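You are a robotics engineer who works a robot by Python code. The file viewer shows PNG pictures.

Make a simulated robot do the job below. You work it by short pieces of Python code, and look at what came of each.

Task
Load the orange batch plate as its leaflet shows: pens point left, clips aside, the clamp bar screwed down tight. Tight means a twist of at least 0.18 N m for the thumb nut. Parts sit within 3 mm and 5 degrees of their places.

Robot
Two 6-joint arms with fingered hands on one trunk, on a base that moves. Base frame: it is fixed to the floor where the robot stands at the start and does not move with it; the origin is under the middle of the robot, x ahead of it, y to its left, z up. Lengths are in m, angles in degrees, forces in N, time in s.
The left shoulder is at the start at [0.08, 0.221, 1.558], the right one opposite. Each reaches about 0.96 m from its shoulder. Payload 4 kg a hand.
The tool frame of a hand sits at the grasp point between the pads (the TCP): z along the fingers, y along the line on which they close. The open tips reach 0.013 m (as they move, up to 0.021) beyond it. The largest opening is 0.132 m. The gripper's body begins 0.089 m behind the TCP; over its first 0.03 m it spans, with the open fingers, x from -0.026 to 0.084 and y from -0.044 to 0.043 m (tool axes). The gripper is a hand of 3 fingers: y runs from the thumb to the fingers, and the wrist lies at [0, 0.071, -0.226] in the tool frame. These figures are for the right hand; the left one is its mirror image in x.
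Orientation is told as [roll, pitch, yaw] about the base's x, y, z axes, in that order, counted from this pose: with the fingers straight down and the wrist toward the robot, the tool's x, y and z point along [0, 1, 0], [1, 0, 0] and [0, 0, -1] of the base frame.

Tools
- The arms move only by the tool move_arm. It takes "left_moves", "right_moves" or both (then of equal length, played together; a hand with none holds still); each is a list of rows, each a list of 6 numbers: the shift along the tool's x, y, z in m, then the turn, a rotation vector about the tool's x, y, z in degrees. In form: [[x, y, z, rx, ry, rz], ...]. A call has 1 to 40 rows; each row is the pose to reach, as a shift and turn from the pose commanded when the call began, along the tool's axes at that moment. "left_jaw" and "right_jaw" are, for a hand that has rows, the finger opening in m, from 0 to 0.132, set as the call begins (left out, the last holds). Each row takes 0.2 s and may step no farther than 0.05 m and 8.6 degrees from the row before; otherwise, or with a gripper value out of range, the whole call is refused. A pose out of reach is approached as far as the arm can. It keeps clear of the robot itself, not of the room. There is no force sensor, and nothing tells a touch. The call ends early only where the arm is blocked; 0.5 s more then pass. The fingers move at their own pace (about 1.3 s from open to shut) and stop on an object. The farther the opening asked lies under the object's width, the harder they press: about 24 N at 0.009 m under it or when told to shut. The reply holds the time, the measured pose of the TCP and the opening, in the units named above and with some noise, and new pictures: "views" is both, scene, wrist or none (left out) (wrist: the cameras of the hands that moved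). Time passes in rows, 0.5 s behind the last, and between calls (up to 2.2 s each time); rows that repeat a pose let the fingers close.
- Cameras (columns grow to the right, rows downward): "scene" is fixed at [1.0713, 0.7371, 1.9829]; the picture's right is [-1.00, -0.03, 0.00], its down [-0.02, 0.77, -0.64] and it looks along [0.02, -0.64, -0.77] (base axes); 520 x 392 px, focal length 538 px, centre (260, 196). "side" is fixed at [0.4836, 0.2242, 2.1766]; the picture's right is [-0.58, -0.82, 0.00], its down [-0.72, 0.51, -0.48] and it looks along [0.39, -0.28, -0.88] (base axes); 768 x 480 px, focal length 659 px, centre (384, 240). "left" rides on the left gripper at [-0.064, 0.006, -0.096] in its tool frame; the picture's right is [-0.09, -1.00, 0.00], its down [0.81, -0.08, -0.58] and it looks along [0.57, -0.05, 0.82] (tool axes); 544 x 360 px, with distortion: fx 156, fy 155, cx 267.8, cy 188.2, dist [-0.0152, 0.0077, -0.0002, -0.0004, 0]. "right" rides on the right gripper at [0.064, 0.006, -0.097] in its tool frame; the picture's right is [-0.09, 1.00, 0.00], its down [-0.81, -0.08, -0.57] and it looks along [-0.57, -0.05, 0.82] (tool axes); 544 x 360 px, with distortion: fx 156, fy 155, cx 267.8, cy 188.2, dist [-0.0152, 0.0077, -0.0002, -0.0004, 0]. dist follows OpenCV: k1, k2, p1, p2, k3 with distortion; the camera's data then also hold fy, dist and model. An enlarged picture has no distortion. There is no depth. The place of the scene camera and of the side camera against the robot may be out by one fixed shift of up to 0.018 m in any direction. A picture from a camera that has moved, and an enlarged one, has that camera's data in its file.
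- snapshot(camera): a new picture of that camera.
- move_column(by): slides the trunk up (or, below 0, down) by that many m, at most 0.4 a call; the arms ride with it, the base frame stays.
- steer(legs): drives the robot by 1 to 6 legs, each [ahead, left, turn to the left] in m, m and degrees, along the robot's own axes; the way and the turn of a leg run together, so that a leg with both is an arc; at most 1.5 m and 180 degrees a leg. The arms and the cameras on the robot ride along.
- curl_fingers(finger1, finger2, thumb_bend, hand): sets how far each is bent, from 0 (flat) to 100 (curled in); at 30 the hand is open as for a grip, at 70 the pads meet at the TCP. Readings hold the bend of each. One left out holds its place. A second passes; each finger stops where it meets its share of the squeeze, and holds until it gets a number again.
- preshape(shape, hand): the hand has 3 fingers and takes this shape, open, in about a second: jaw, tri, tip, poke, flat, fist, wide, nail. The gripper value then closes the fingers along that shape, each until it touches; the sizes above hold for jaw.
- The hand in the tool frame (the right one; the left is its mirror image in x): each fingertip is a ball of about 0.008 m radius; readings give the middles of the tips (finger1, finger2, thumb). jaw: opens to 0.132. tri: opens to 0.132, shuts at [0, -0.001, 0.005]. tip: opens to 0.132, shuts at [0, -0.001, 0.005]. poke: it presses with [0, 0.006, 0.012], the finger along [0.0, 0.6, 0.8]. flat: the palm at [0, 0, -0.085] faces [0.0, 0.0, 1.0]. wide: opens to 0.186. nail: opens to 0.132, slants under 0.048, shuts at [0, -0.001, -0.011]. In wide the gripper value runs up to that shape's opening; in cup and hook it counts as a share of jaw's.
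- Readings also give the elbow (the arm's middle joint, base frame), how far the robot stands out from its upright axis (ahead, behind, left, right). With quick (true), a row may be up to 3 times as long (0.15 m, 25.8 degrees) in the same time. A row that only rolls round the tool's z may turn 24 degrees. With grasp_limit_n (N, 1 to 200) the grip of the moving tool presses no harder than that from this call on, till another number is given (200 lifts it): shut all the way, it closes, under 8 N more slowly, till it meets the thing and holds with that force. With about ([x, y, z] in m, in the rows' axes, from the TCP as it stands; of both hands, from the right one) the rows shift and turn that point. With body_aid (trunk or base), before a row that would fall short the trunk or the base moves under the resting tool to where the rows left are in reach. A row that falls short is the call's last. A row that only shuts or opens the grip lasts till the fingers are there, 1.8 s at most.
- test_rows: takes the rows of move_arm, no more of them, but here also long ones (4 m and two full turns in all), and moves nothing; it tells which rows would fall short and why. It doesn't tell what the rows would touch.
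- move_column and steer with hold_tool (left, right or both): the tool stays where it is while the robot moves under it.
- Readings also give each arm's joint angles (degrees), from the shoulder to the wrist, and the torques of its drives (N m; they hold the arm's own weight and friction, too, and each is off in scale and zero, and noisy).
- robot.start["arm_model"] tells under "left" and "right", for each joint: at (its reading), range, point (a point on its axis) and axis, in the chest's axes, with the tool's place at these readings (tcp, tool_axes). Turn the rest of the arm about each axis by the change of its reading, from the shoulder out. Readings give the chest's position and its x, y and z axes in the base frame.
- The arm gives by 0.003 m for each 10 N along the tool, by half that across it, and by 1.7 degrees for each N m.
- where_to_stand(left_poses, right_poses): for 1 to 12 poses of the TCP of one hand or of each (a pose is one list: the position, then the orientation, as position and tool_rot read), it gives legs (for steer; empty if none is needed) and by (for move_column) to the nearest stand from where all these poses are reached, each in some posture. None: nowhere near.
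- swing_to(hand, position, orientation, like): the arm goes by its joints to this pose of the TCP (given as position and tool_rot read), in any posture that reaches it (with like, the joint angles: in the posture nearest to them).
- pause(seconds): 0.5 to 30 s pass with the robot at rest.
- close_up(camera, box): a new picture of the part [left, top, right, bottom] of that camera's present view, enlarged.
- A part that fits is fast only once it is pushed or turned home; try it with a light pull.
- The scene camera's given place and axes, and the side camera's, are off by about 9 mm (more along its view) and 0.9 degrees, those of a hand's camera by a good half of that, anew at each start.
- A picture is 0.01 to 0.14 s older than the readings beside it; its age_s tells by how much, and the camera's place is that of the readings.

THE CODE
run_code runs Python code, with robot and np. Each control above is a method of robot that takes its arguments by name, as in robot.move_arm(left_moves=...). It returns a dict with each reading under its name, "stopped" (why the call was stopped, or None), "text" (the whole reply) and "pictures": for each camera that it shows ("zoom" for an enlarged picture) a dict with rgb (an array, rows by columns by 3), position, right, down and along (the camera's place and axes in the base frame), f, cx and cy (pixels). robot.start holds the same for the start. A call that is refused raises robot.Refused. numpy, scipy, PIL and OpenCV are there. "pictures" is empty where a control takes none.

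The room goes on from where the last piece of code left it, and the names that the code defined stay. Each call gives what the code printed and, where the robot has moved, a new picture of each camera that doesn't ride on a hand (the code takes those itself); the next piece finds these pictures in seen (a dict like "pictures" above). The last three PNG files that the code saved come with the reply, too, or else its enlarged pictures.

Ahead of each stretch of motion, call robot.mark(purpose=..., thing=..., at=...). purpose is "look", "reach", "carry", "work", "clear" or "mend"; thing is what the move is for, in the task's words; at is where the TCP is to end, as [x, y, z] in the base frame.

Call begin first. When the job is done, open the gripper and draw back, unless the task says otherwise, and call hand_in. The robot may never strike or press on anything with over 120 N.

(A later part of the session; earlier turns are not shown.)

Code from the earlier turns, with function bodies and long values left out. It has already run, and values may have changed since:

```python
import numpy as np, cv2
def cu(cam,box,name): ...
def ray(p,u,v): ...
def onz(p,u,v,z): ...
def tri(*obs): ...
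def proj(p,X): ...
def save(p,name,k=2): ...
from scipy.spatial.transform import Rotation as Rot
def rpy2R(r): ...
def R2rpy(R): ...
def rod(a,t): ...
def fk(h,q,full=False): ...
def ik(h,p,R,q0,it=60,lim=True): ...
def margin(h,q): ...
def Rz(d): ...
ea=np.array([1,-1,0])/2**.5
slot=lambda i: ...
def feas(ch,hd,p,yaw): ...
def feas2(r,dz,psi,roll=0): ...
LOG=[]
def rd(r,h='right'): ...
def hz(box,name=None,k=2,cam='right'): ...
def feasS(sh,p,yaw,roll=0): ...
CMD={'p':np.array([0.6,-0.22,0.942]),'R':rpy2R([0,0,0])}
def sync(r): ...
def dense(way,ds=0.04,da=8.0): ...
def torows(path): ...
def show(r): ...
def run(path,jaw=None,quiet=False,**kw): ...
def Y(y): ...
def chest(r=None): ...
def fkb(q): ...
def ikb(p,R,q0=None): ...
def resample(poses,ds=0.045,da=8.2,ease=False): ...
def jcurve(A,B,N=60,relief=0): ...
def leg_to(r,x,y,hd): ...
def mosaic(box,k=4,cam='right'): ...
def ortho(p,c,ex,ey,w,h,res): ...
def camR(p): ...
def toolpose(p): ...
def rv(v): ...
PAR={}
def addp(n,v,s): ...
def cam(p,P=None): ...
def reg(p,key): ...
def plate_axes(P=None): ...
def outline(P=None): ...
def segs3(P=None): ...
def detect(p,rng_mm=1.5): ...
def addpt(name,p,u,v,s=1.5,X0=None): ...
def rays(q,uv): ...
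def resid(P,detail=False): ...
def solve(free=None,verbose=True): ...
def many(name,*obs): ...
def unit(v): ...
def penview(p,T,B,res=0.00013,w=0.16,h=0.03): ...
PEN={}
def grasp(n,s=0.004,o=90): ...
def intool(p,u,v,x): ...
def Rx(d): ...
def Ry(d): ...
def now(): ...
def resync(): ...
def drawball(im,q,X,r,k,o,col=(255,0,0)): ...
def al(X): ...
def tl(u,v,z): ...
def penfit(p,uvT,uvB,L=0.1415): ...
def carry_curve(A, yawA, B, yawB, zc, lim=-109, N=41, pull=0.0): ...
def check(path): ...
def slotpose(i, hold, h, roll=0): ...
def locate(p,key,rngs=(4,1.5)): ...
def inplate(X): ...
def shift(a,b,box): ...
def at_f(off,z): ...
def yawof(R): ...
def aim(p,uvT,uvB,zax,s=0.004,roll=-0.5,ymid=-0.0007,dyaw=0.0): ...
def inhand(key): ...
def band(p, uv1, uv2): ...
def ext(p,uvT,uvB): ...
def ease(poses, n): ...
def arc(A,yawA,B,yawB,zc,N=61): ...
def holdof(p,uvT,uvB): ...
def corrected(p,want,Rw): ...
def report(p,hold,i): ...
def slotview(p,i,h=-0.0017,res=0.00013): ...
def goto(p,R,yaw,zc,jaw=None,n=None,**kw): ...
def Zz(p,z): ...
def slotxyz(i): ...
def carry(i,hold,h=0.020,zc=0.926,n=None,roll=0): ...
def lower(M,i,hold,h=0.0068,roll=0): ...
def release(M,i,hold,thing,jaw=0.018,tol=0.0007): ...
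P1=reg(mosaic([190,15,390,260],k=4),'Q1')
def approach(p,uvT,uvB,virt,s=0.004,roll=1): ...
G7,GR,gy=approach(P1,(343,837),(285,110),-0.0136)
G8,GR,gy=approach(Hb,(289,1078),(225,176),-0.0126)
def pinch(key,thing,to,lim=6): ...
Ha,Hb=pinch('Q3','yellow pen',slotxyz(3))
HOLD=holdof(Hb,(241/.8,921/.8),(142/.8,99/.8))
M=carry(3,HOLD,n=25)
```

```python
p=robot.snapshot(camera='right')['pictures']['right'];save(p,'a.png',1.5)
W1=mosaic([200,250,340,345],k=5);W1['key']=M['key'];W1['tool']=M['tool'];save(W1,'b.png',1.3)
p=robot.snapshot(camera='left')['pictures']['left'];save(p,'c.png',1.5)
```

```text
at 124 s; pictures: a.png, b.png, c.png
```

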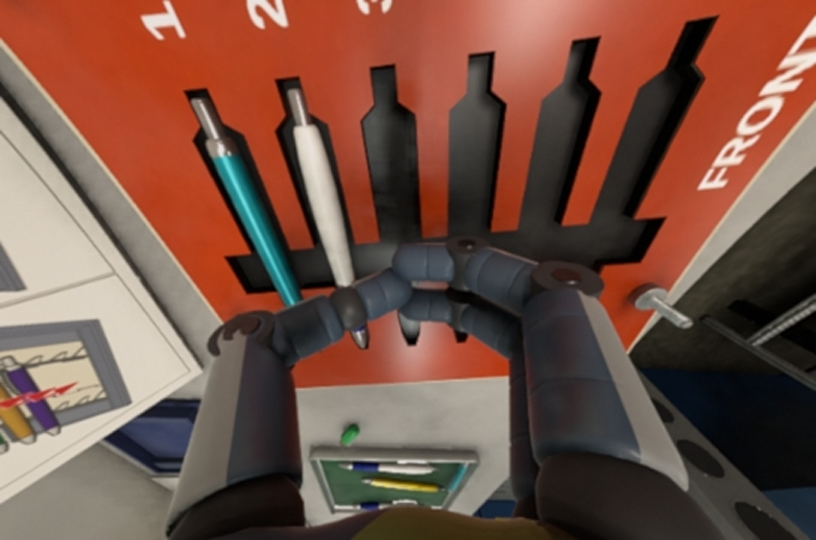

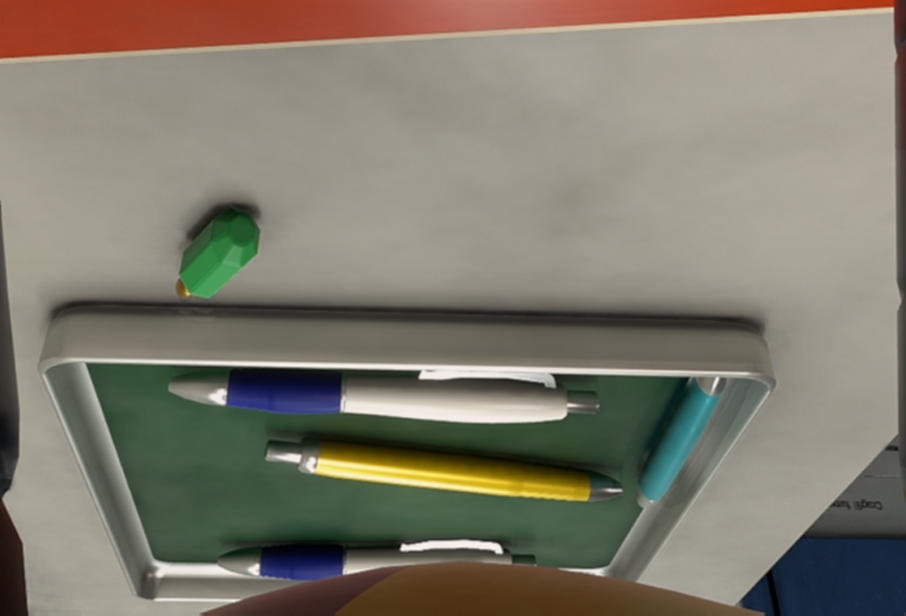

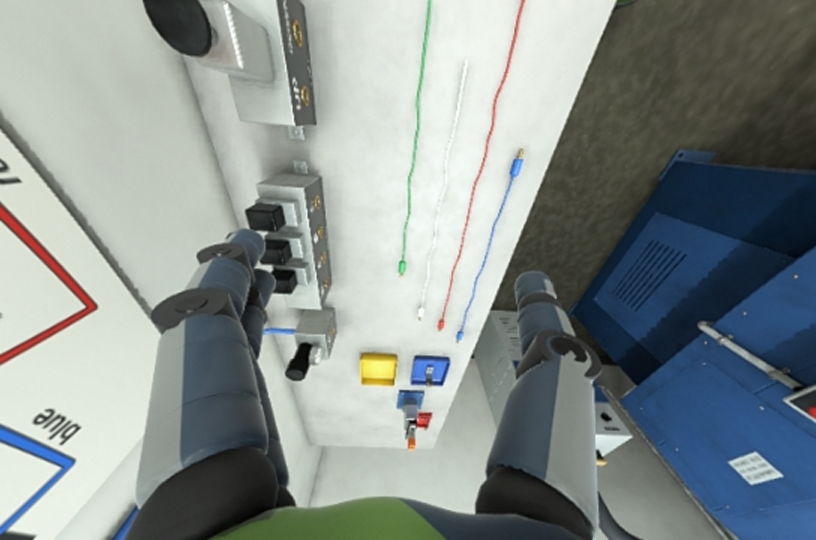

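```python
q=cam(W1);T_,B_=onz(q,622/1.3,490/1.3,0.8708),onz(q,266/1.3,450/1.3,0.8708);print(al(T_),al(B_),np.linalg.norm(T_-B_))
PEN['y']=dict(c=(T_+B_)/2,d=unit(T_-B_))
resync()
gp,gy=grasp('y');gp[2]=0.889;print(gp,gy)
robot.mark(purpose='mend',thing='yellow pen',at=[float(gp[0]),float(gp[1]),0.861])
r=goto(gp,Y(gy)@Rx(1),gy,0.935,jaw=0.018,grasp_limit_n=200)
P1=reg(mosaic([170,15,390,260],k=4),'Q4');save(P1,'a.png',1)
```

```text
[0.7767 0.7315 0.8708] [0.9134 0.6938 0.8708] 0.14180053152188346
resync mm [1.6 0.3 1.3] [0.01 0.2  0.19]
[ 1.0995 -0.0902  0.889 ] 209.60200135746217
18 rows; min [  0.  -2.   0.  61.  35. -83.  99.   0.] max [ 45.  21.   0.  97.  40. -62. 116.   0.]
every row is in reach
t 127.7 stop None pos [1.0984, -0.09, 0.8892] rot [0.3, 1.2, -150.3] w 0.0178 
  q [1.1, -2.0, 0.0, 88.7, 40.8, -78.0, 98.2] tau [0.15, 8.48, -0.36, 7.85, 0.72, 0.01, -0.17] chest [0.883, 0.3471, 1.5478] 
  tips [[0.0127, 0.0167, -0.011], [-0.012, 0.0169, -0.0107], [-0.0001, -0.0177, -0.012]] [70.0, 70.0, 49.0]
  err mm [-1.0791  0.1512  0.2   ] deg [-0.1617 -0.3222  0.0922]
at 128 s; pictures: scene, side, a.png
```

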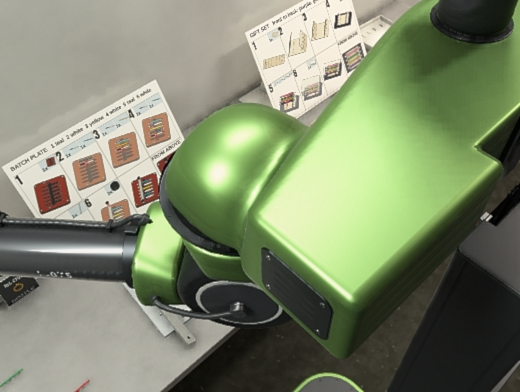

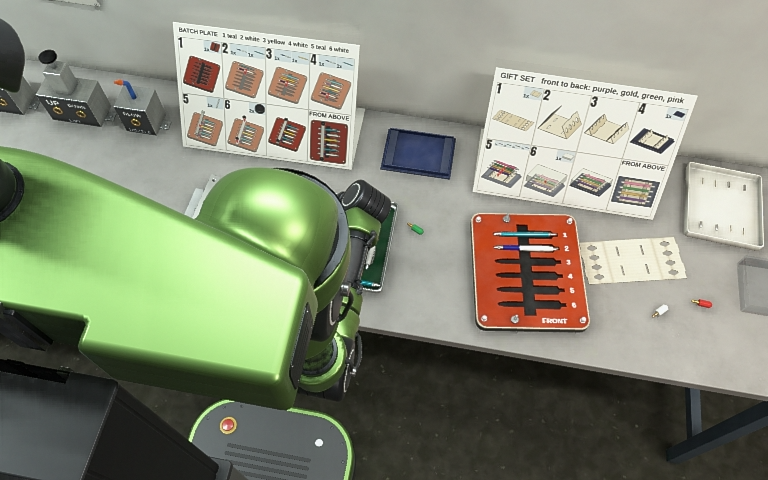

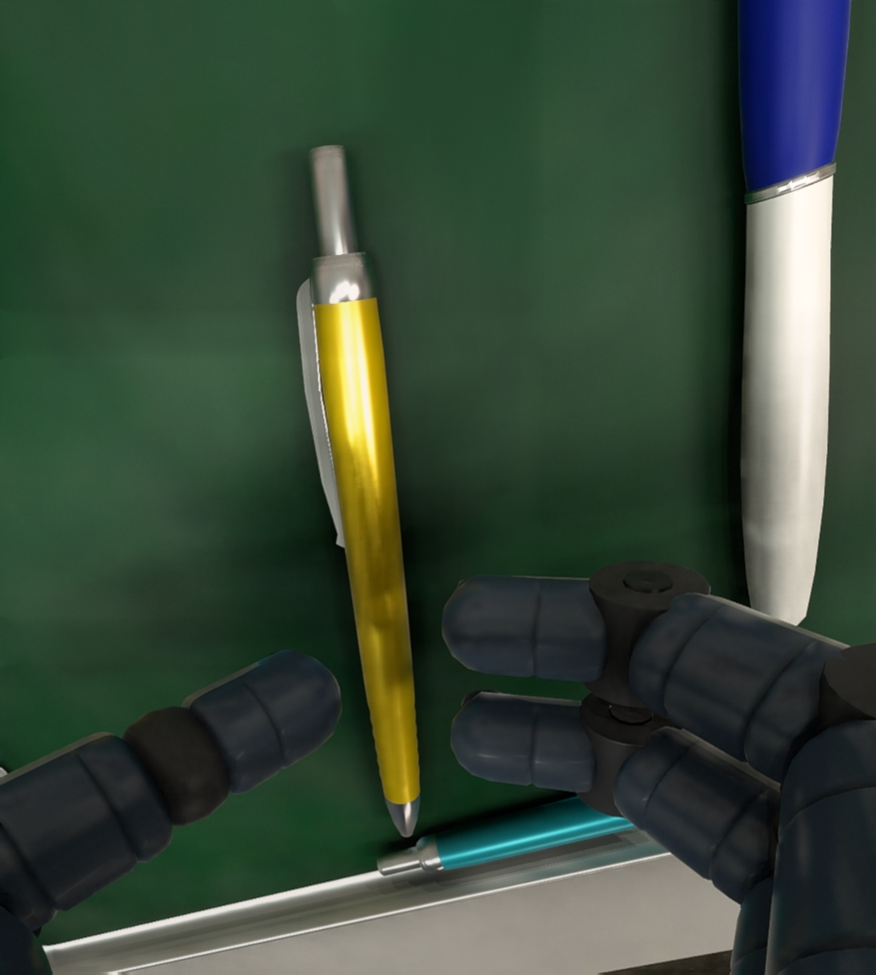

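```python
q=cam(P1);print('rim',[al(onz(q,u,v,z))[0].round(4) for u,v in ((400,913),(200,957)) for z in (0.874,0.876,0.878)],'felt edge',al(onz(q,200,911,0.865)))
G8,GR,gy=approach(P1,(407,832),(328,149),-0.0126,s=0.002);print(G8)
r=run(dense([(G8+[0,0,0.019],GR,0.008),(G8+[0,0,0.006],GR,0.0065),(G8,GR,0.002)]))
def pinch(key,thing,to,lim=6,hs=(1,2,3.2,4.6,7,10,13.5,17,19.5),purpose='carry'):
    G_=(CMD['p'].copy(),CMD['R'].copy())
    r=run([G_]*6,jaw=0.0,grasp_limit_n=lim,quiet=True);Ha=inhand(key+'a');print(r['right_grip_width'],r['right_fingertips'],r['right_joint torques'])
    robot.mark(purpose=purpose,thing=thing,at=[float(x) for x in to])
    r=run([(G_[0]+[0,0,h*1e-3],G_[1]) for h in hs]);Hb=inhand(key+'b')
    save(np.hstack([Ha['rgb'],Hb['rgb']]),'b.png',0.8);return Ha,Hb
Ha,Hb=pinch('Q5','yellow pen (rest on the rim for a deeper grip)',G8+0.05*PEN['y']['d']+[0,0,0.008])
```

```text
rim [np.float64(0.7482), np.float64(0.7509), np.float64(0.7536), np.float64(0.7475), np.float64(0.7502), np.float64(0.7529)] felt edge [0.7584 0.8134 0.865 ]
axis z 0.8708952445714766 tcp z 0.889046531581943
len 0.1415 shift tool mm [ 1.4 -2.2  0. ] dyaw 0.17
[ 1.102  -0.0903  0.8582]
t 129.7 stop None pos [1.099, -0.09, 0.8624] rot [0.3, 1.4, -150.3] w 0.0188 
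  q [1.1, -0.9, 0.0, 82.6, 41.9, -74.2, 94.7] tau [0.33, 6.22, -0.29, 5.31, -0.3, 0.07, -0.27] chest [0.8827, 0.349, 1.5473] 
  tips [[0.0127, 0.0167, -0.011], [-0.012, 0.0169, -0.0107], [0.0002, -0.0186, -0.0133]] [71.0, 70.0, 49.0]
  err mm [-3.0325  0.2737  4.1513] deg [-0.062  -0.4961 -0.081 ]
0.0094 [[0.0124, 0.0107, -0.0112], [-0.0121, 0.0108, -0.0122], [0.0003, -0.0134, -0.0124]] [0.22, 6.54, -0.15, 5.43, -0.32, -0.13, -0.1]
t 133.2 stop None pos [1.0989, -0.091, 0.8765] rot [0.2, 1.2, -150.4] w 0.008 
  q [1.0, -1.5, 0.0, 86.1, 41.1, -76.4, 96.9] tau [-0.69, 9.57, -0.45, 8.56, 0.61, -0.19, -0.14] chest [0.8831, 0.348, 1.5483] 
  tips [[0.0124, 0.0107, -0.0112], [-0.0118, 0.0111, -0.0104], [-0.0002, -0.0116, -0.013]] [73.0, 73.0, 55.0]
  err mm [-3.1325 -0.7263 -1.2487] deg [-0.0747 -0.2728 -0.1786]
at 133 s; pictures: scene, side, b.png
```

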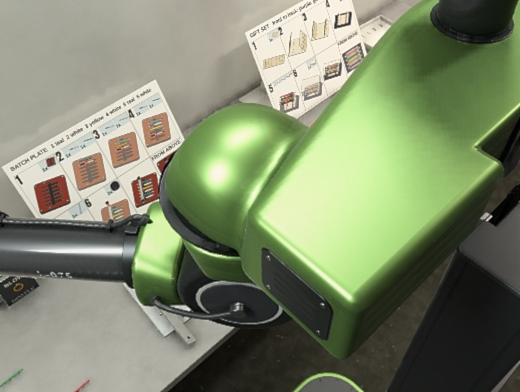

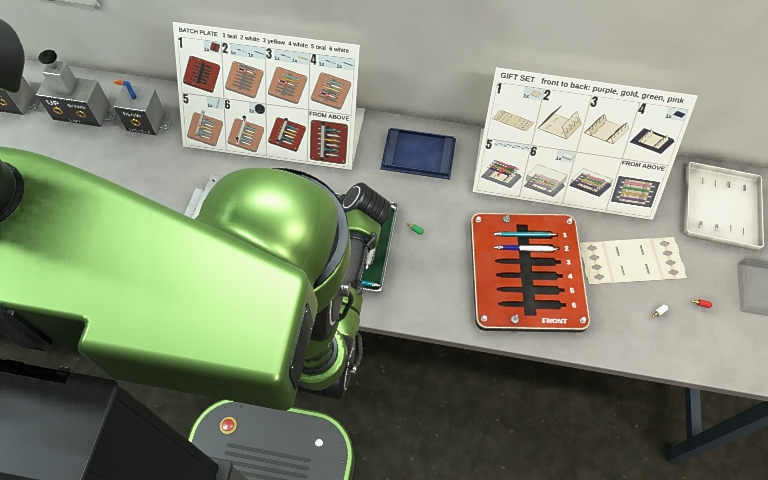

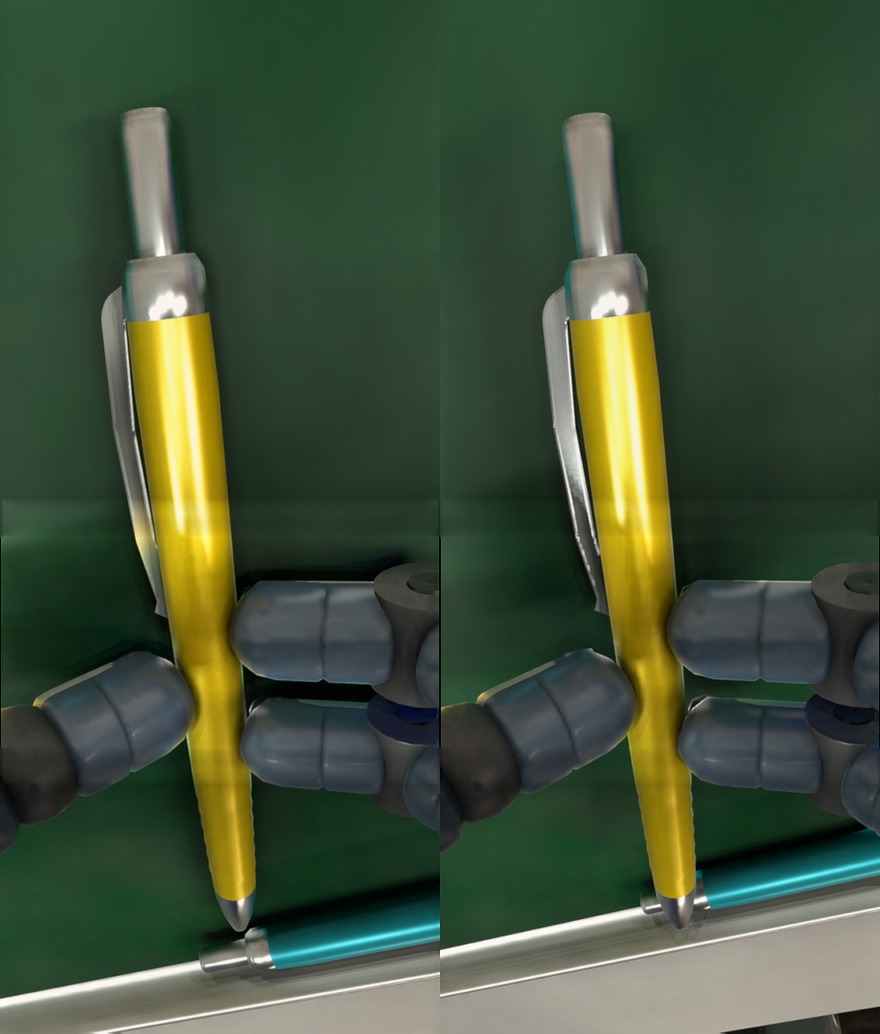

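```python
HOLD=holdof(Hb,(241/.8,925/.8),(147/.8,117/.8))
def prop_pose(p,hold,nrm,line,side=0.0,s0=0.048,beta=5.9,roll=1,yaw=None):
    t,R=cam(p)['T'];T,B=hold;d=unit(T-B);m=(T+B)/2;sg=1 if d[0]<0 else -1
    Rw=Y(yawof(R) if yaw is None else yaw)@Rx(roll)@Ry(-beta*sg);dw=Rw@d;Xs=t+R@(m+s0*d)+side*R[:,1];dh=unit(dw*[1,1,0])
    Xs=Xs+dh*(line-Xs@nrm)/(dh@nrm);Xs[2]=0.876+0.0052+0.0011
    want=Xs-Rw@(m+s0*d);print('ends',al(want+Rw@T),al(want+Rw@B))
    return CMD['p']+want-t,Rw@R.T@CMD['R']
cp,cR=prop_pose(Hb,HOLD,ea,0.7505,side=-0.006)
A_=(CMD['p'].copy(),CMD['R'].copy());mid=np.r_[cp[:2],A_[0][2]-0.002]
path=ease([A_,(A_[0]+0.8*(mid-A_[0]),A_[1]@rv(0.7*Rot.from_matrix(A_[1].T@cR).as_rotvec())),(mid+(cp-mid)*0.5,cR),(cp,cR)],11)
r=run(path);print(r['right_grip_width'])
r=run([(cp,cR)],jaw=0.0145,quiet=True)
Hc=inhand('Q6');save(Hc,'b.png',0.8)
```

```text
hold [-68.2  -0.2 -10. ] [73.3 -0.9 -9.6]
ends [0.7286 0.7522 0.8847] [0.8646 0.7158 0.8698]
t 135.7 stop None pos [1.077, -0.0431, 0.8679] rot [-5.7, 1.1, -150.1] w 0.0081 
  q [-1.1, -5.2, 0.0, 88.3, 41.8, -78.5, 101.0] tau [0.3, 7.63, -0.03, 7.2, 0.51, 0.02, -0.18] chest [0.883, 0.3482, 1.5484] 
  tips [[0.0124, 0.0107, -0.0112], [-0.0118, 0.0111, -0.0104], [-0.0002, -0.0116, -0.013]] [73.0, 73.0, 55.0]
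  err mm [-4.0185 -1.3408 -0.2363] deg [-0.208  -0.3677  0.1059]
0.0081
at 137 s; pictures: scene, side, b.png
```

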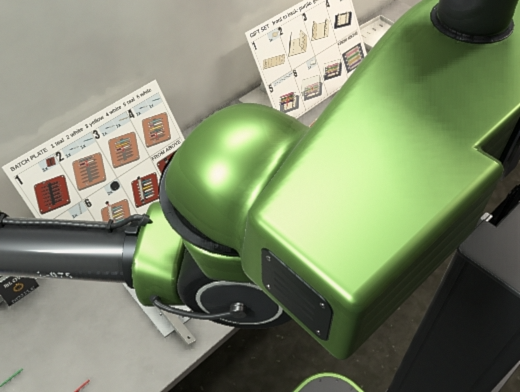

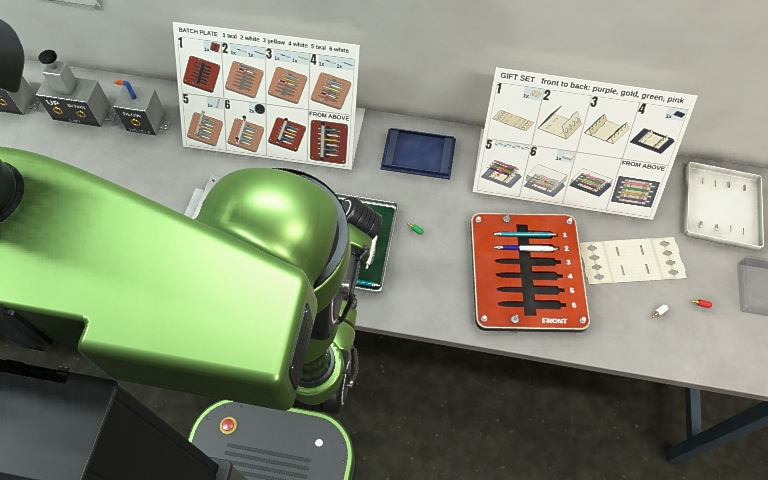

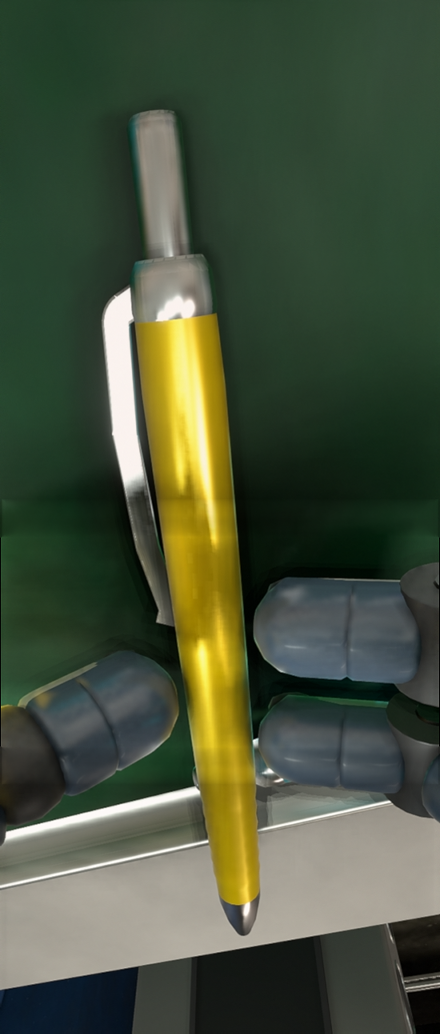

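```python
def holdof(p,uvT,uvB,L=0.1415,quiet=False):
    q=cam(p);t,R=q['T'];o=R.T@(q['position']-t);a,b=R.T@rays(q,uvT)[0],R.T@rays(q,uvB)[0];a=a/a[2];b=b/b[2];h=L/np.linalg.norm(a-b)
    T,B=o+h*a,o+h*b
    if not quiet:print('hold',(T*1e3).round(1),(B*1e3).round(1))
    return T,B
T_,B_=holdof(Hc,(245/.8,931/.8),(153/.8,114/.8));m_=(T_+B_)/2
sh=CMD['R']@np.array([0,m_[1]+0.0006,m_[2]+0.0131]);print(sh)
cp=CMD['p']+sh
r=run([(cp,CMD['R'])],quiet=True)
Ha,Hb=pinch('Q7','yellow pen',slotxyz(3),hs=(2,5,10,16,20))
```

```text
hold [-68.4   0.7 -11.5] [ 73.1  -0.1 -11.5]
[-0.0008 -0.0003 -0.0016]
0.0091 [[0.012, 0.0122, -0.0116], [-0.0121, 0.0124, -0.0109], [0.0004, -0.0118, -0.0125]] [-0.38, 7.73, -0.07, 7.99, 0.65, -0.14, -0.16]
t 140.7 stop None pos [1.0779, -0.0433, 0.8848] rot [-5.7, 1.1, -150.1] w 0.0091 
  q [-1.0, -5.8, 0.0, 91.7, 41.4, -80.7, 102.9] tau [-0.67, 8.2, -0.09, 8.37, 0.67, -0.22, -0.1] chest [0.8831, 0.3481, 1.5483] 
  tips [[0.012, 0.0122, -0.0116], [-0.0121, 0.0124, -0.0109], [0.0004, -0.0118, -0.0125]] [73.0, 73.0, 55.0]
  err mm [-2.289  -1.2574 -1.7584] deg [-0.208  -0.3677  0.1059]
at 141 s; pictures: scene, side, b.png
```

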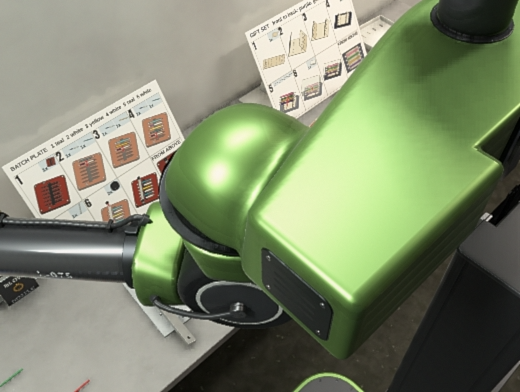

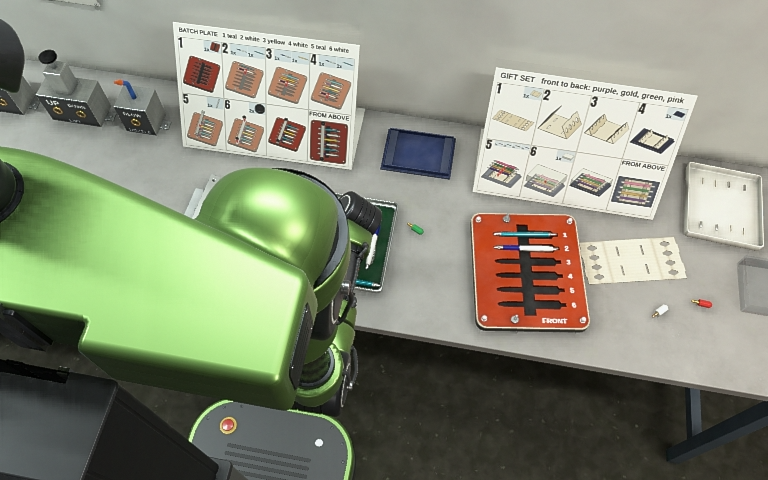

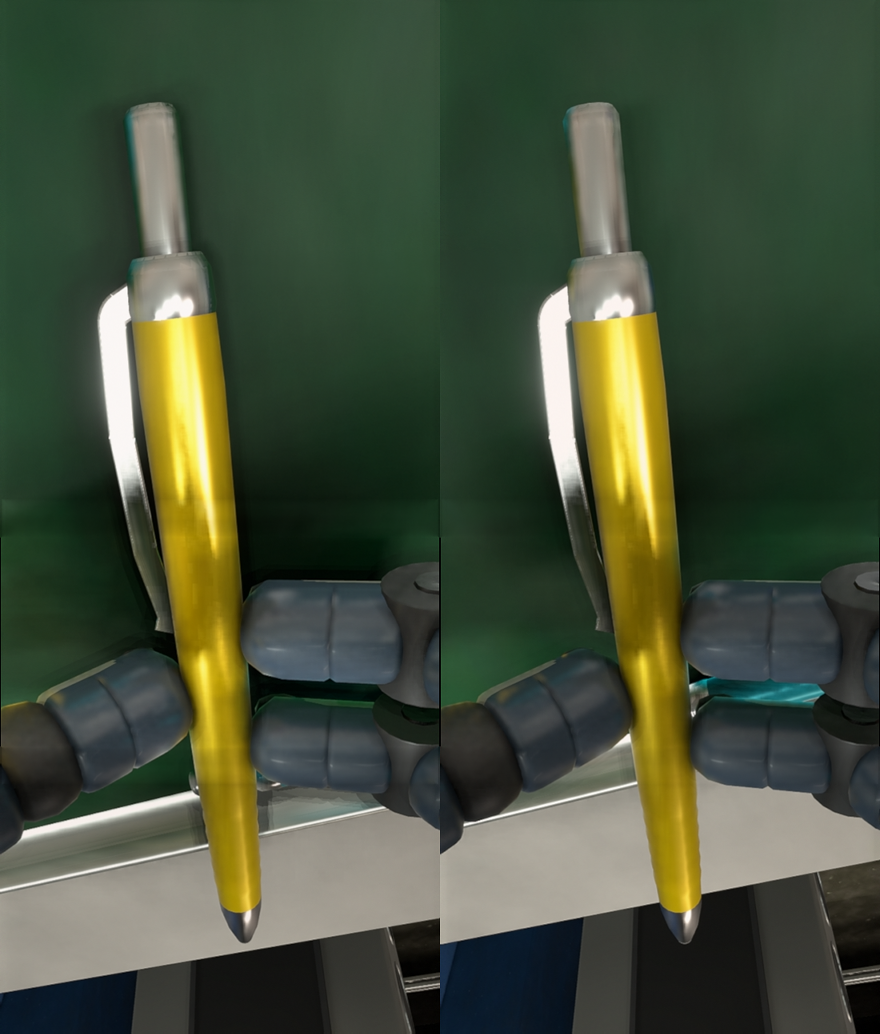

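```python
HOLD=holdof(Hb,(244/.8,939/.8),(151/.8,106/.8))
M=carry(3,HOLD,h=0.021,zc=0.924,n=24)
```

```text
hold [-68.1   0.4 -13.7] [ 73.4  -0.1 -13.7]
24 rows; min [ -2.  -6.   0.  56.  36. -85. 105.   0.] max [ 46.  23.   0.  98.  41. -60. 114.   0.]
every row is in reach
t 146.0 stop None pos [0.8257, -0.4139, 0.8893] rot [0.0, 0.3, 144.2] w 0.0092 
  q [46.4, 22.3, 0.0, 57.1, 38.2, -60.1, 110.5] tau [-0.68, 17.38, -0.06, 8.33, 0.49, 0.1, -0.2] chest [0.8825, 0.3455, 1.5465] 
  tips [[0.012, 0.0122, -0.0116], [-0.0121, 0.0124, -0.0109], [-0.0001, -0.0133, -0.0134]] [73.0, 73.0, 55.0]
  err mm [-2.499  -1.2224 -1.8375] deg [-0.1755 -0.2433 -0.0152]
S3_65 edges 63 rms px 0.43 corr [-0.28  0.44  0.68 -4.88  1.31 -0.92]
tip [-69.   -1.3  18.8] button [72.5 -1.6 19.4]
at 146 s; pictures: scene, side, a.png
```

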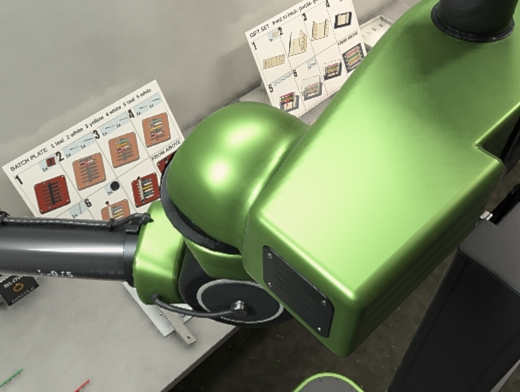

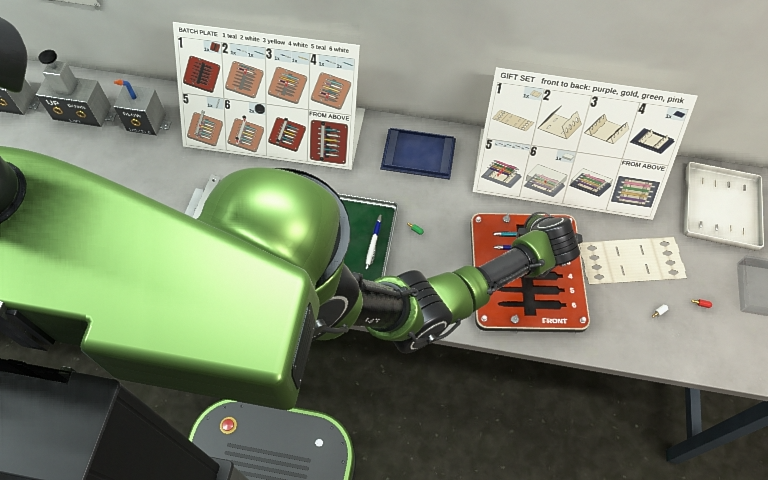

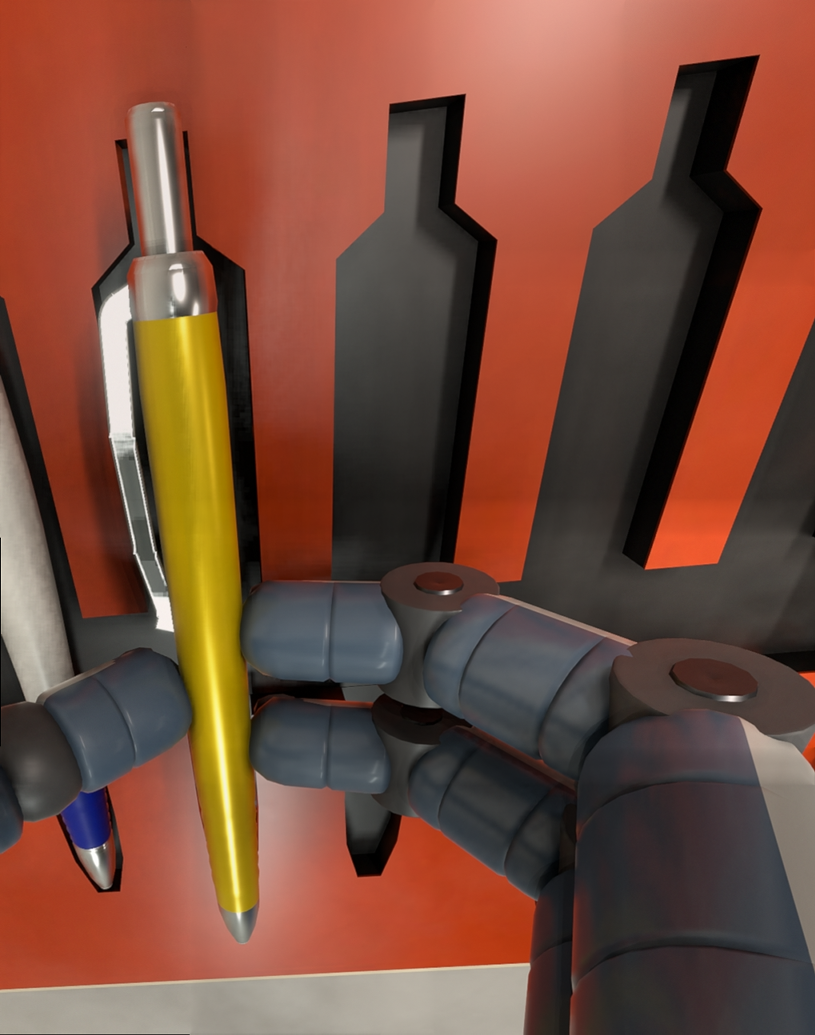

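```python
HOLD=holdof(M,(242/.8,938/.8),(153/.8,106/.8))
M=lower(M,3,HOLD,h=0.0094);save(M,'a.png',0.6)
def release(M,i,hold,thing,jaw=0.018,tol=0.0006,v0=-0.0005):
    t,R=cam(M)['T'];m=inplate(t+R@(hold[0]+hold[1])/2)*1e-3;c,eu,ev=plate_axes()
    du,dv=0.0003-m[0],(3.5-i)*PAR['shape'][0]+v0-m[1];cp=CMD['p'].copy()
    if abs(dv)>tol or abs(du)>0.0013:
        cp=cp+0.8*(du*eu+dv*ev);print('trim',du,dv);run([(cp,CMD['R'])],quiet=True)
    r=run([(cp,CMD['R'])],jaw=jaw,quiet=True)
    robot.mark(purpose='clear',thing=thing,at=[float(cp[0]),float(cp[1]),float(cp[2]+0.022)])
    r=run(dense([(cp+[0,0,0.022],CMD['R'],0.011)]),quiet=True)
    M=mosaic([130,15,400,275],k=5);locate(M,'S%d_%d'%(i,len(LOG)));return M
M=release(M,3,HOLD,'yellow pen',jaw=0.018);save(np.vstack([slotview(M,2,-0.0007),slotview(M,3)]),'b.png',1)
```

```text
hold [-68.1  -0.1 -13.5] [ 73.4   0.1 -13.5]
corr mm [ 2.   1.  -9.4] [0.37 0.09 0.36]
S3_66 edges 58 rms px 0.48 corr [-1.69 -0.19  0.58 -5.98  0.87  0.01]
tip [-71.3  -0.9  11.1] button [70.2 -0.4 12. ]
S3_68 edges 114 rms px 0.51 corr [-0.57 -0.37  0.97 -6.47  0.68  0.21]
at 149 s; pictures: scene, side, a.png, b.png
```

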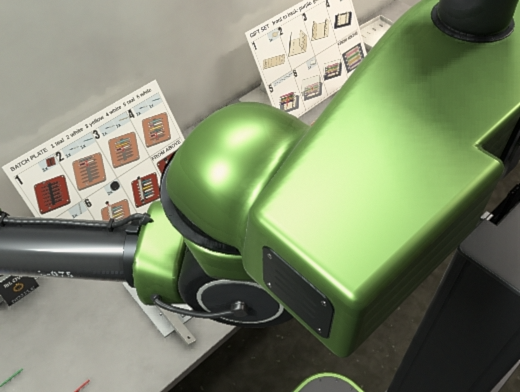

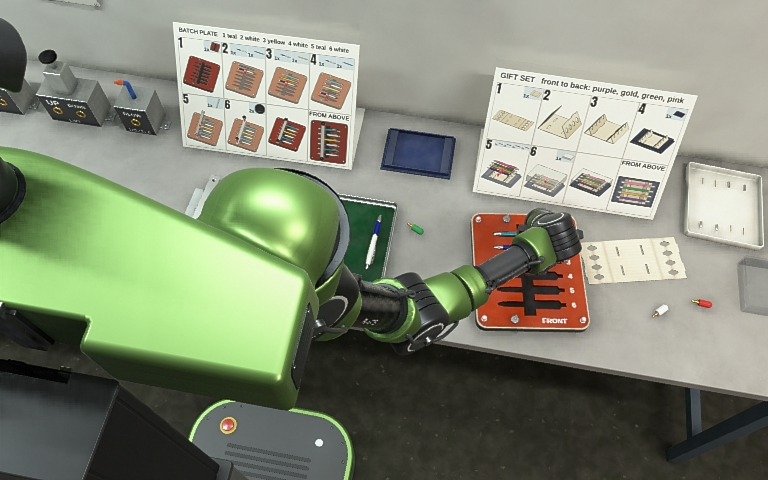

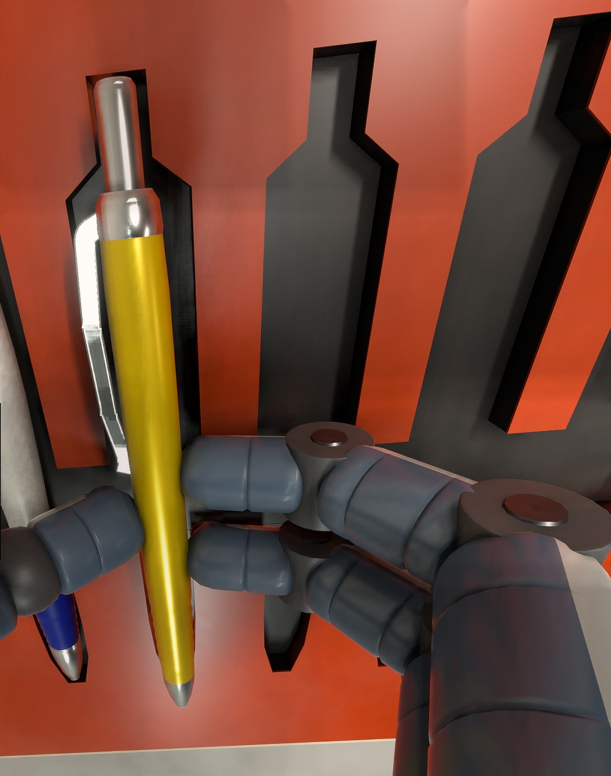

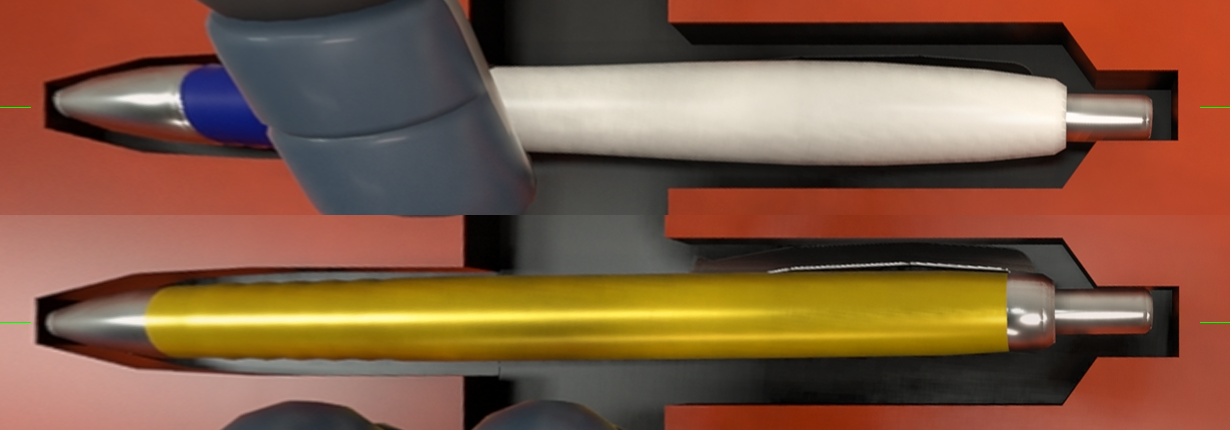

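```python
resync()
gp,gy=grasp('w3',s=0.008,o=-90);gp[2]=0.888;gy%=360;print(gp,gy)
for i in (4,5,6):
    for h in (0.0095,0.02,0.04):
        hp,hR,hy=slotpose(i,(np.array([0.063,0,-0.013]),np.array([-0.079,0,-0.013])),h);q,e=ikb(hp,hR);print(i,h,hy.round(1),q.round(0),round(e,4))
robot.mark(purpose='reach',thing='white pen',at=[float(gp[0]),float(gp[1]),0.861])
r=goto(gp,Y(gy)@Rx(1),gy,0.93,grasp_limit_n=200)
P1=reg(mosaic([190,15,410,260],k=4),'R1');save(P1,'a.png',1)
```

```text
resync mm [-1.8 -0.7 -1.4] [-0.17 -0.07  0.  ]
[ 1.0762 -0.169   0.888 ] 220.85586718211556
4 0.0095 -35.6 [ 36.  48.   0.   8. -28. -87. -37.] 0.0032
4 0.02 -35.6 [ 36.  40.   0.  27. -28. -96. -42.] 0.0
4 0.04 -35.6 [  36.   36.    0.   38.  -28. -103.  -45.] 0.0
5 0.0095 -35.6 [ 39.  33.   0.  37. -29. -99. -46.] 0.0
5 0.02 -35.6 [  39.   32.    0.   42.  -29. -101.  -47.] 0.0
5 0.04 -35.6 [  39.   30.    0.   49.  -30. -106.  -50.] 0.0
6 0.0095 -35.6 [  42.   27.    0.   48.  -31. -101.  -50.] 0.0
6 0.02 -35.6 [  42.   26.    0.   51.  -31. -103.  -51.] 0.0
6 0.04 -35.6 [  42.   25.    0.   57.  -32. -107.  -54.] 0.0
18 rows; min [ 10.   7.   0.  63.  36. -95.  82.   0.] max [ 46.  21.   0.  85.  41. -64. 114.   0.]
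every row is in reach
t 153.0 stop None pos [1.0764, -0.1693, 0.8879] rot [0.0, 0.7, -139.2] w 0.0172 
  q [10.7, 7.6, 0.0, 77.5, 40.5, -90.6, 81.7] tau [-0.4, 11.5, -0.26, 7.44, 0.71, -0.14, -0.18] chest [0.8831, 0.3468, 1.5473] 
  tips [[0.0121, 0.0158, -0.0102], [-0.012, 0.0157, -0.0107], [0.0003, -0.0179, -0.0128]] [71.0, 71.0, 50.0]
  err mm [ 0.2395 -0.2796 -0.1   ] deg [-0.1961  0.227  -0.0559]
at 153 s; pictures: scene, side, a.png
```

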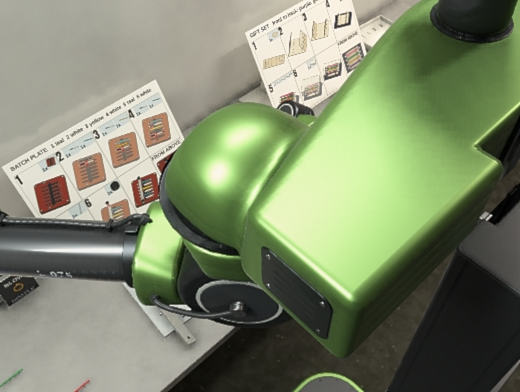

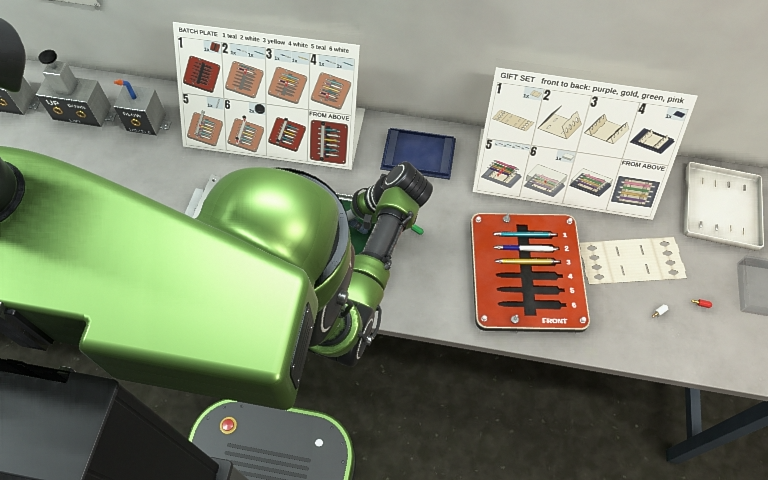

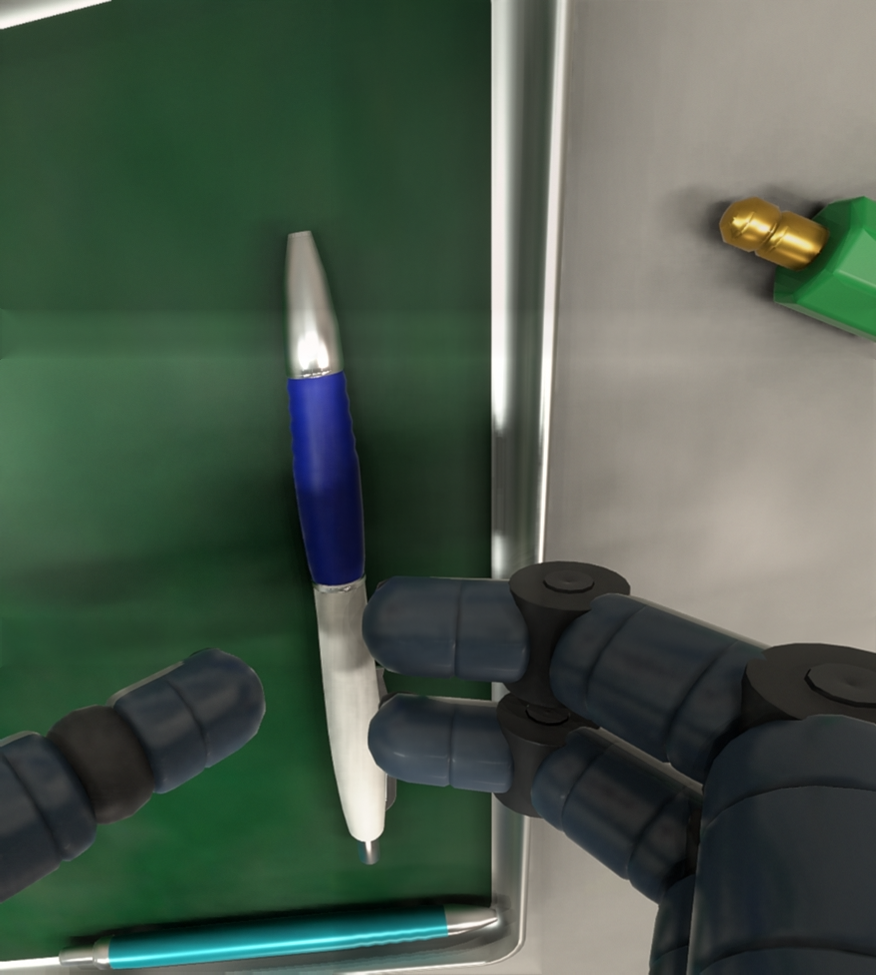

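```python
p=P1;q=cam(p);t,R=q['T'];print('felt edge',tl(491,560,0.865),'rim',tl(542,540,0.876))
G8,GR,gy=approach(P1,(300,233),(370,859),-0.0135,s=0.008);print(G8)
r=run(dense([(G8+[0,0,0.021],GR,0.005),(G8+[0,0,0.006],GR,0.0075),(G8,GR,0.002)]))
Ha,Hb=pinch('R2','white pen (rest on the rim for a deeper grip)',G8+0.057*PEN['w3']['d']+[0,0,0.008])
```

```text
felt edge [ 5.8895 37.5359 23.4953] rim [14.0155 43.6371 12.4339]
axis z 0.8724087971480589 tcp z 0.8888713708046493
len 0.1415 shift tool mm [ 1.2  6.3 -0.1] dyaw 2.08
[ 1.0721 -0.174   0.858 ]
t 155.3 stop None pos [1.0722, -0.1752, 0.8662] rot [0.4, -0.4, -137.4] w 0.0181 
  q [11.0, 9.5, 0.0, 71.3, 39.3, -88.1, 77.2] tau [-1.19, 6.28, -0.16, 3.08, 0.12, 0.76, -0.58] chest [0.8811, 0.3511, 1.5472] 
  tips [[0.0121, 0.0171, -0.0114], [-0.0118, 0.0167, -0.0106], [0.0003, -0.0179, -0.0128]] [71.0, 70.0, 50.0]
  err mm [ 0.0587 -1.1601  8.1626] deg [-1.2443  0.7562 -0.3357]
0.0047 [[0.0119, 0.0145, -0.0109], [-0.0124, 0.0154, -0.0107], [0.0003, -0.0056, -0.0134]] [-1.48, 5.24, -0.19, 1.99, 0.75, 0.16, -0.47]
t 159.4 stop None pos [1.0708, -0.1743, 0.8785] rot [0.1, 0.8, -137.2] w 0.0027 
  q [11.6, 8.8, 0.0, 74.3, 40.3, -90.8, 78.1] tau [0.06, 11.98, -0.24, 8.08, 0.65, -0.35, -0.09] chest [0.8827, 0.3479, 1.5477] 
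  tips [[0.0119, 0.0145, -0.0109], [-0.0122, 0.0143, -0.0114], [-0.0003, -0.005, -0.0118]] [72.0, 72.0, 61.0]
  err mm [-1.3413 -0.2601  0.9626] deg [-0.2093  0.0786 -0.1352]
at 159 s; pictures: scene, side, b.png
```

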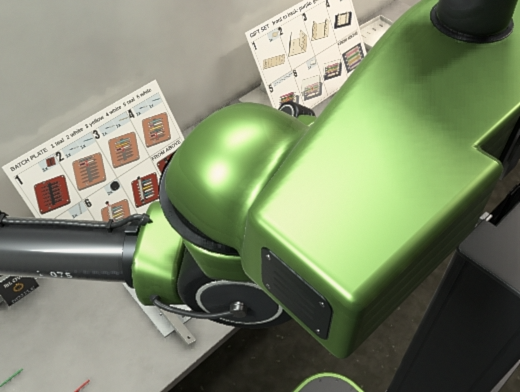

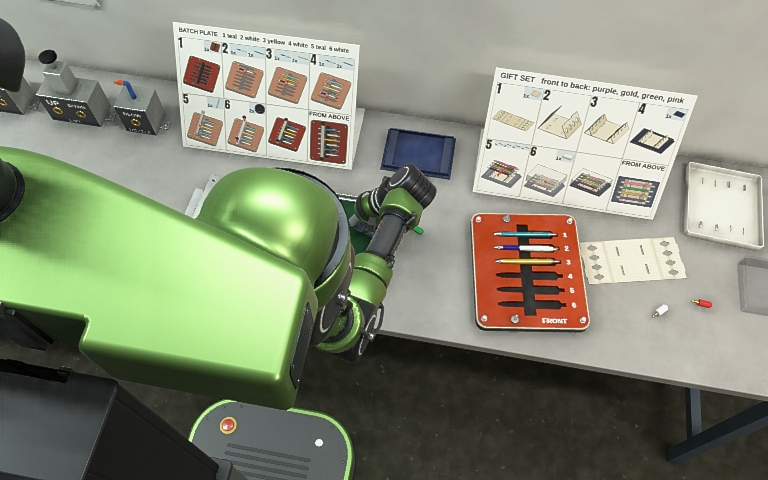

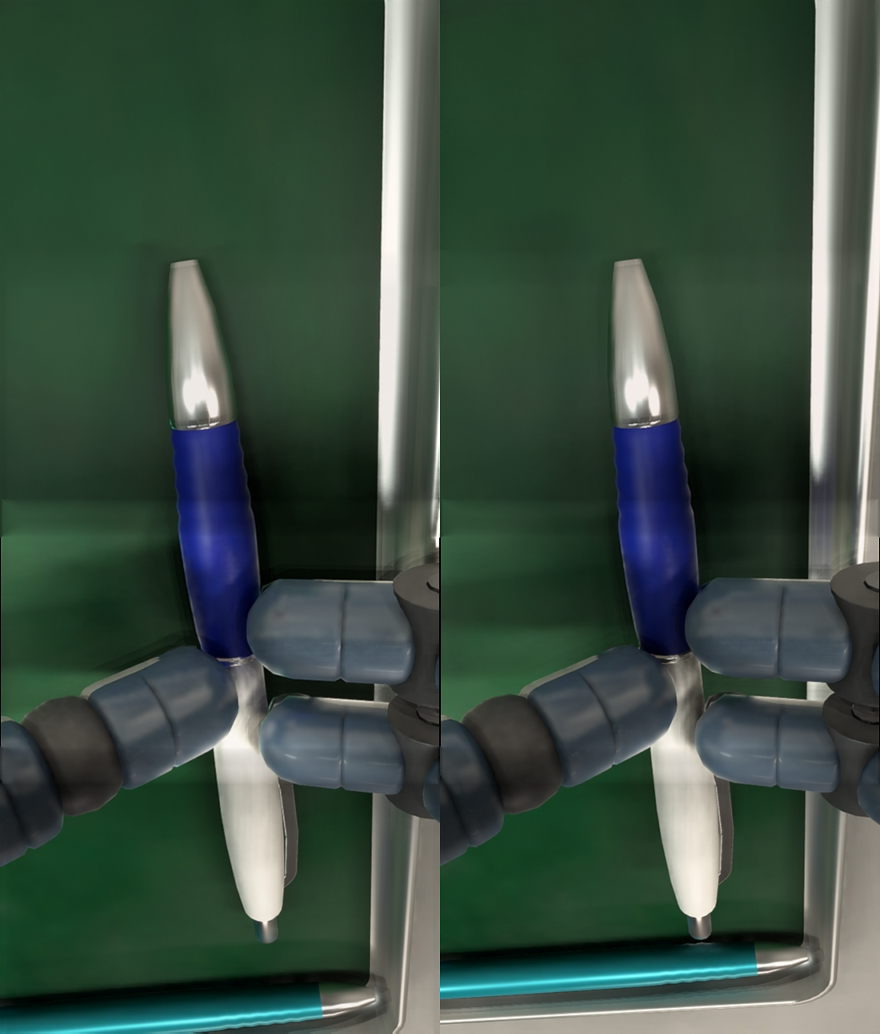

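```python
HOLD=holdof(Hb,(187/.8,262/.8),(260/.8,936/.8))
q=cam(Hb);print('felt edge now',al(onz(q,374/.8,100/.8,0.865)),al(onz(q,367/.8,900/.8,0.865)),'before',al(onz(cam(P1),491,100,0.865)),al(onz(cam(P1),490,880,0.865)))
def prop_pose(p,hold,nrm,line,side=0.0,s0=0.048,beta=5.9,roll=1,yaw=None,zs=0.8823):
    t,R=cam(p)['T'];T,B=hold;d=unit(T-B);m=(T+B)/2;sg=1 if d[0]<0 else -1
    Rw=Y(yawof(R) if yaw is None else yaw)@Rx(roll)@Ry(-beta*sg);dw=Rw@d;Xs=t+R@(m+s0*d)+side*R[:,1];dh=unit(dw*[1,1,0])
    Xs=Xs+dh*(line-Xs@nrm)/(dh@nrm);Xs[2]=zs
    want=Xs-Rw@(m+s0*d);print('ends',al(want+Rw@T),al(want+Rw@B))
    return CMD['p']+want-t,Rw@R.T@CMD['R']
def prop(cp,cR,n=11,jaw=0.015):
    A_=(CMD['p'].copy(),CMD['R'].copy());mid=np.r_[cp[:2],A_[0][2]-0.001]
    path=ease([A_,(A_[0]+0.8*(mid-A_[0]),A_[1]@rv(0.7*Rot.from_matrix(A_[1].T@cR).as_rotvec())),(mid+(cp-mid)*0.5,cR),(cp,cR)],n)
    assert check(path)
    r=run(path);r=run([(cp,cR)],jaw=jaw,quiet=True)
cp,cR=prop_pose(Hb,HOLD,ea,0.9782,side=-0.022,s0=0.040,beta=7.0,zs=0.8832)
prop(cp,cR,12)
Hc=inhand('R3');save(Hc,'b.png',0.8)
```

```text
hold [60.5  1.7 -4.8] [-81.    4.   -4.8]
felt edge now [0.956  0.6054 0.865 ] [0.7853 0.6043 0.865 ] before [0.9538 0.605  0.865 ] [0.7773 0.6049 0.865 ]
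ends [1.0087 0.6519 0.887 ] [0.8683 0.6555 0.8697]
12 rows; min [  8.  10.   0.  62.  40. -90.  73.   0.] max [ 11.  17.   0.  72.  42. -80.  78.   0.]
every row is in reach
t 162.2 stop None pos [1.1339, -0.2068, 0.8749] rot [6.9, 1.1, -137.1] w 0.0027 
  q [8.1, 15.3, 0.0, 64.8, 42.2, -81.2, 74.1] tau [-0.55, 13.9, -0.02, 7.39, 0.65, 0.2, -0.3] chest [0.8826, 0.3483, 1.5478] 
  tips [[0.0119, 0.0145, -0.0109], [-0.0122, 0.0143, -0.0114], [-0.0003, -0.005, -0.0118]] [72.0, 72.0, 61.0]
  err mm [-0.5942  0.8741  1.8901] deg [ 0.0093  0.0617 -0.0514]
at 163 s; pictures: scene, side, b.png
```

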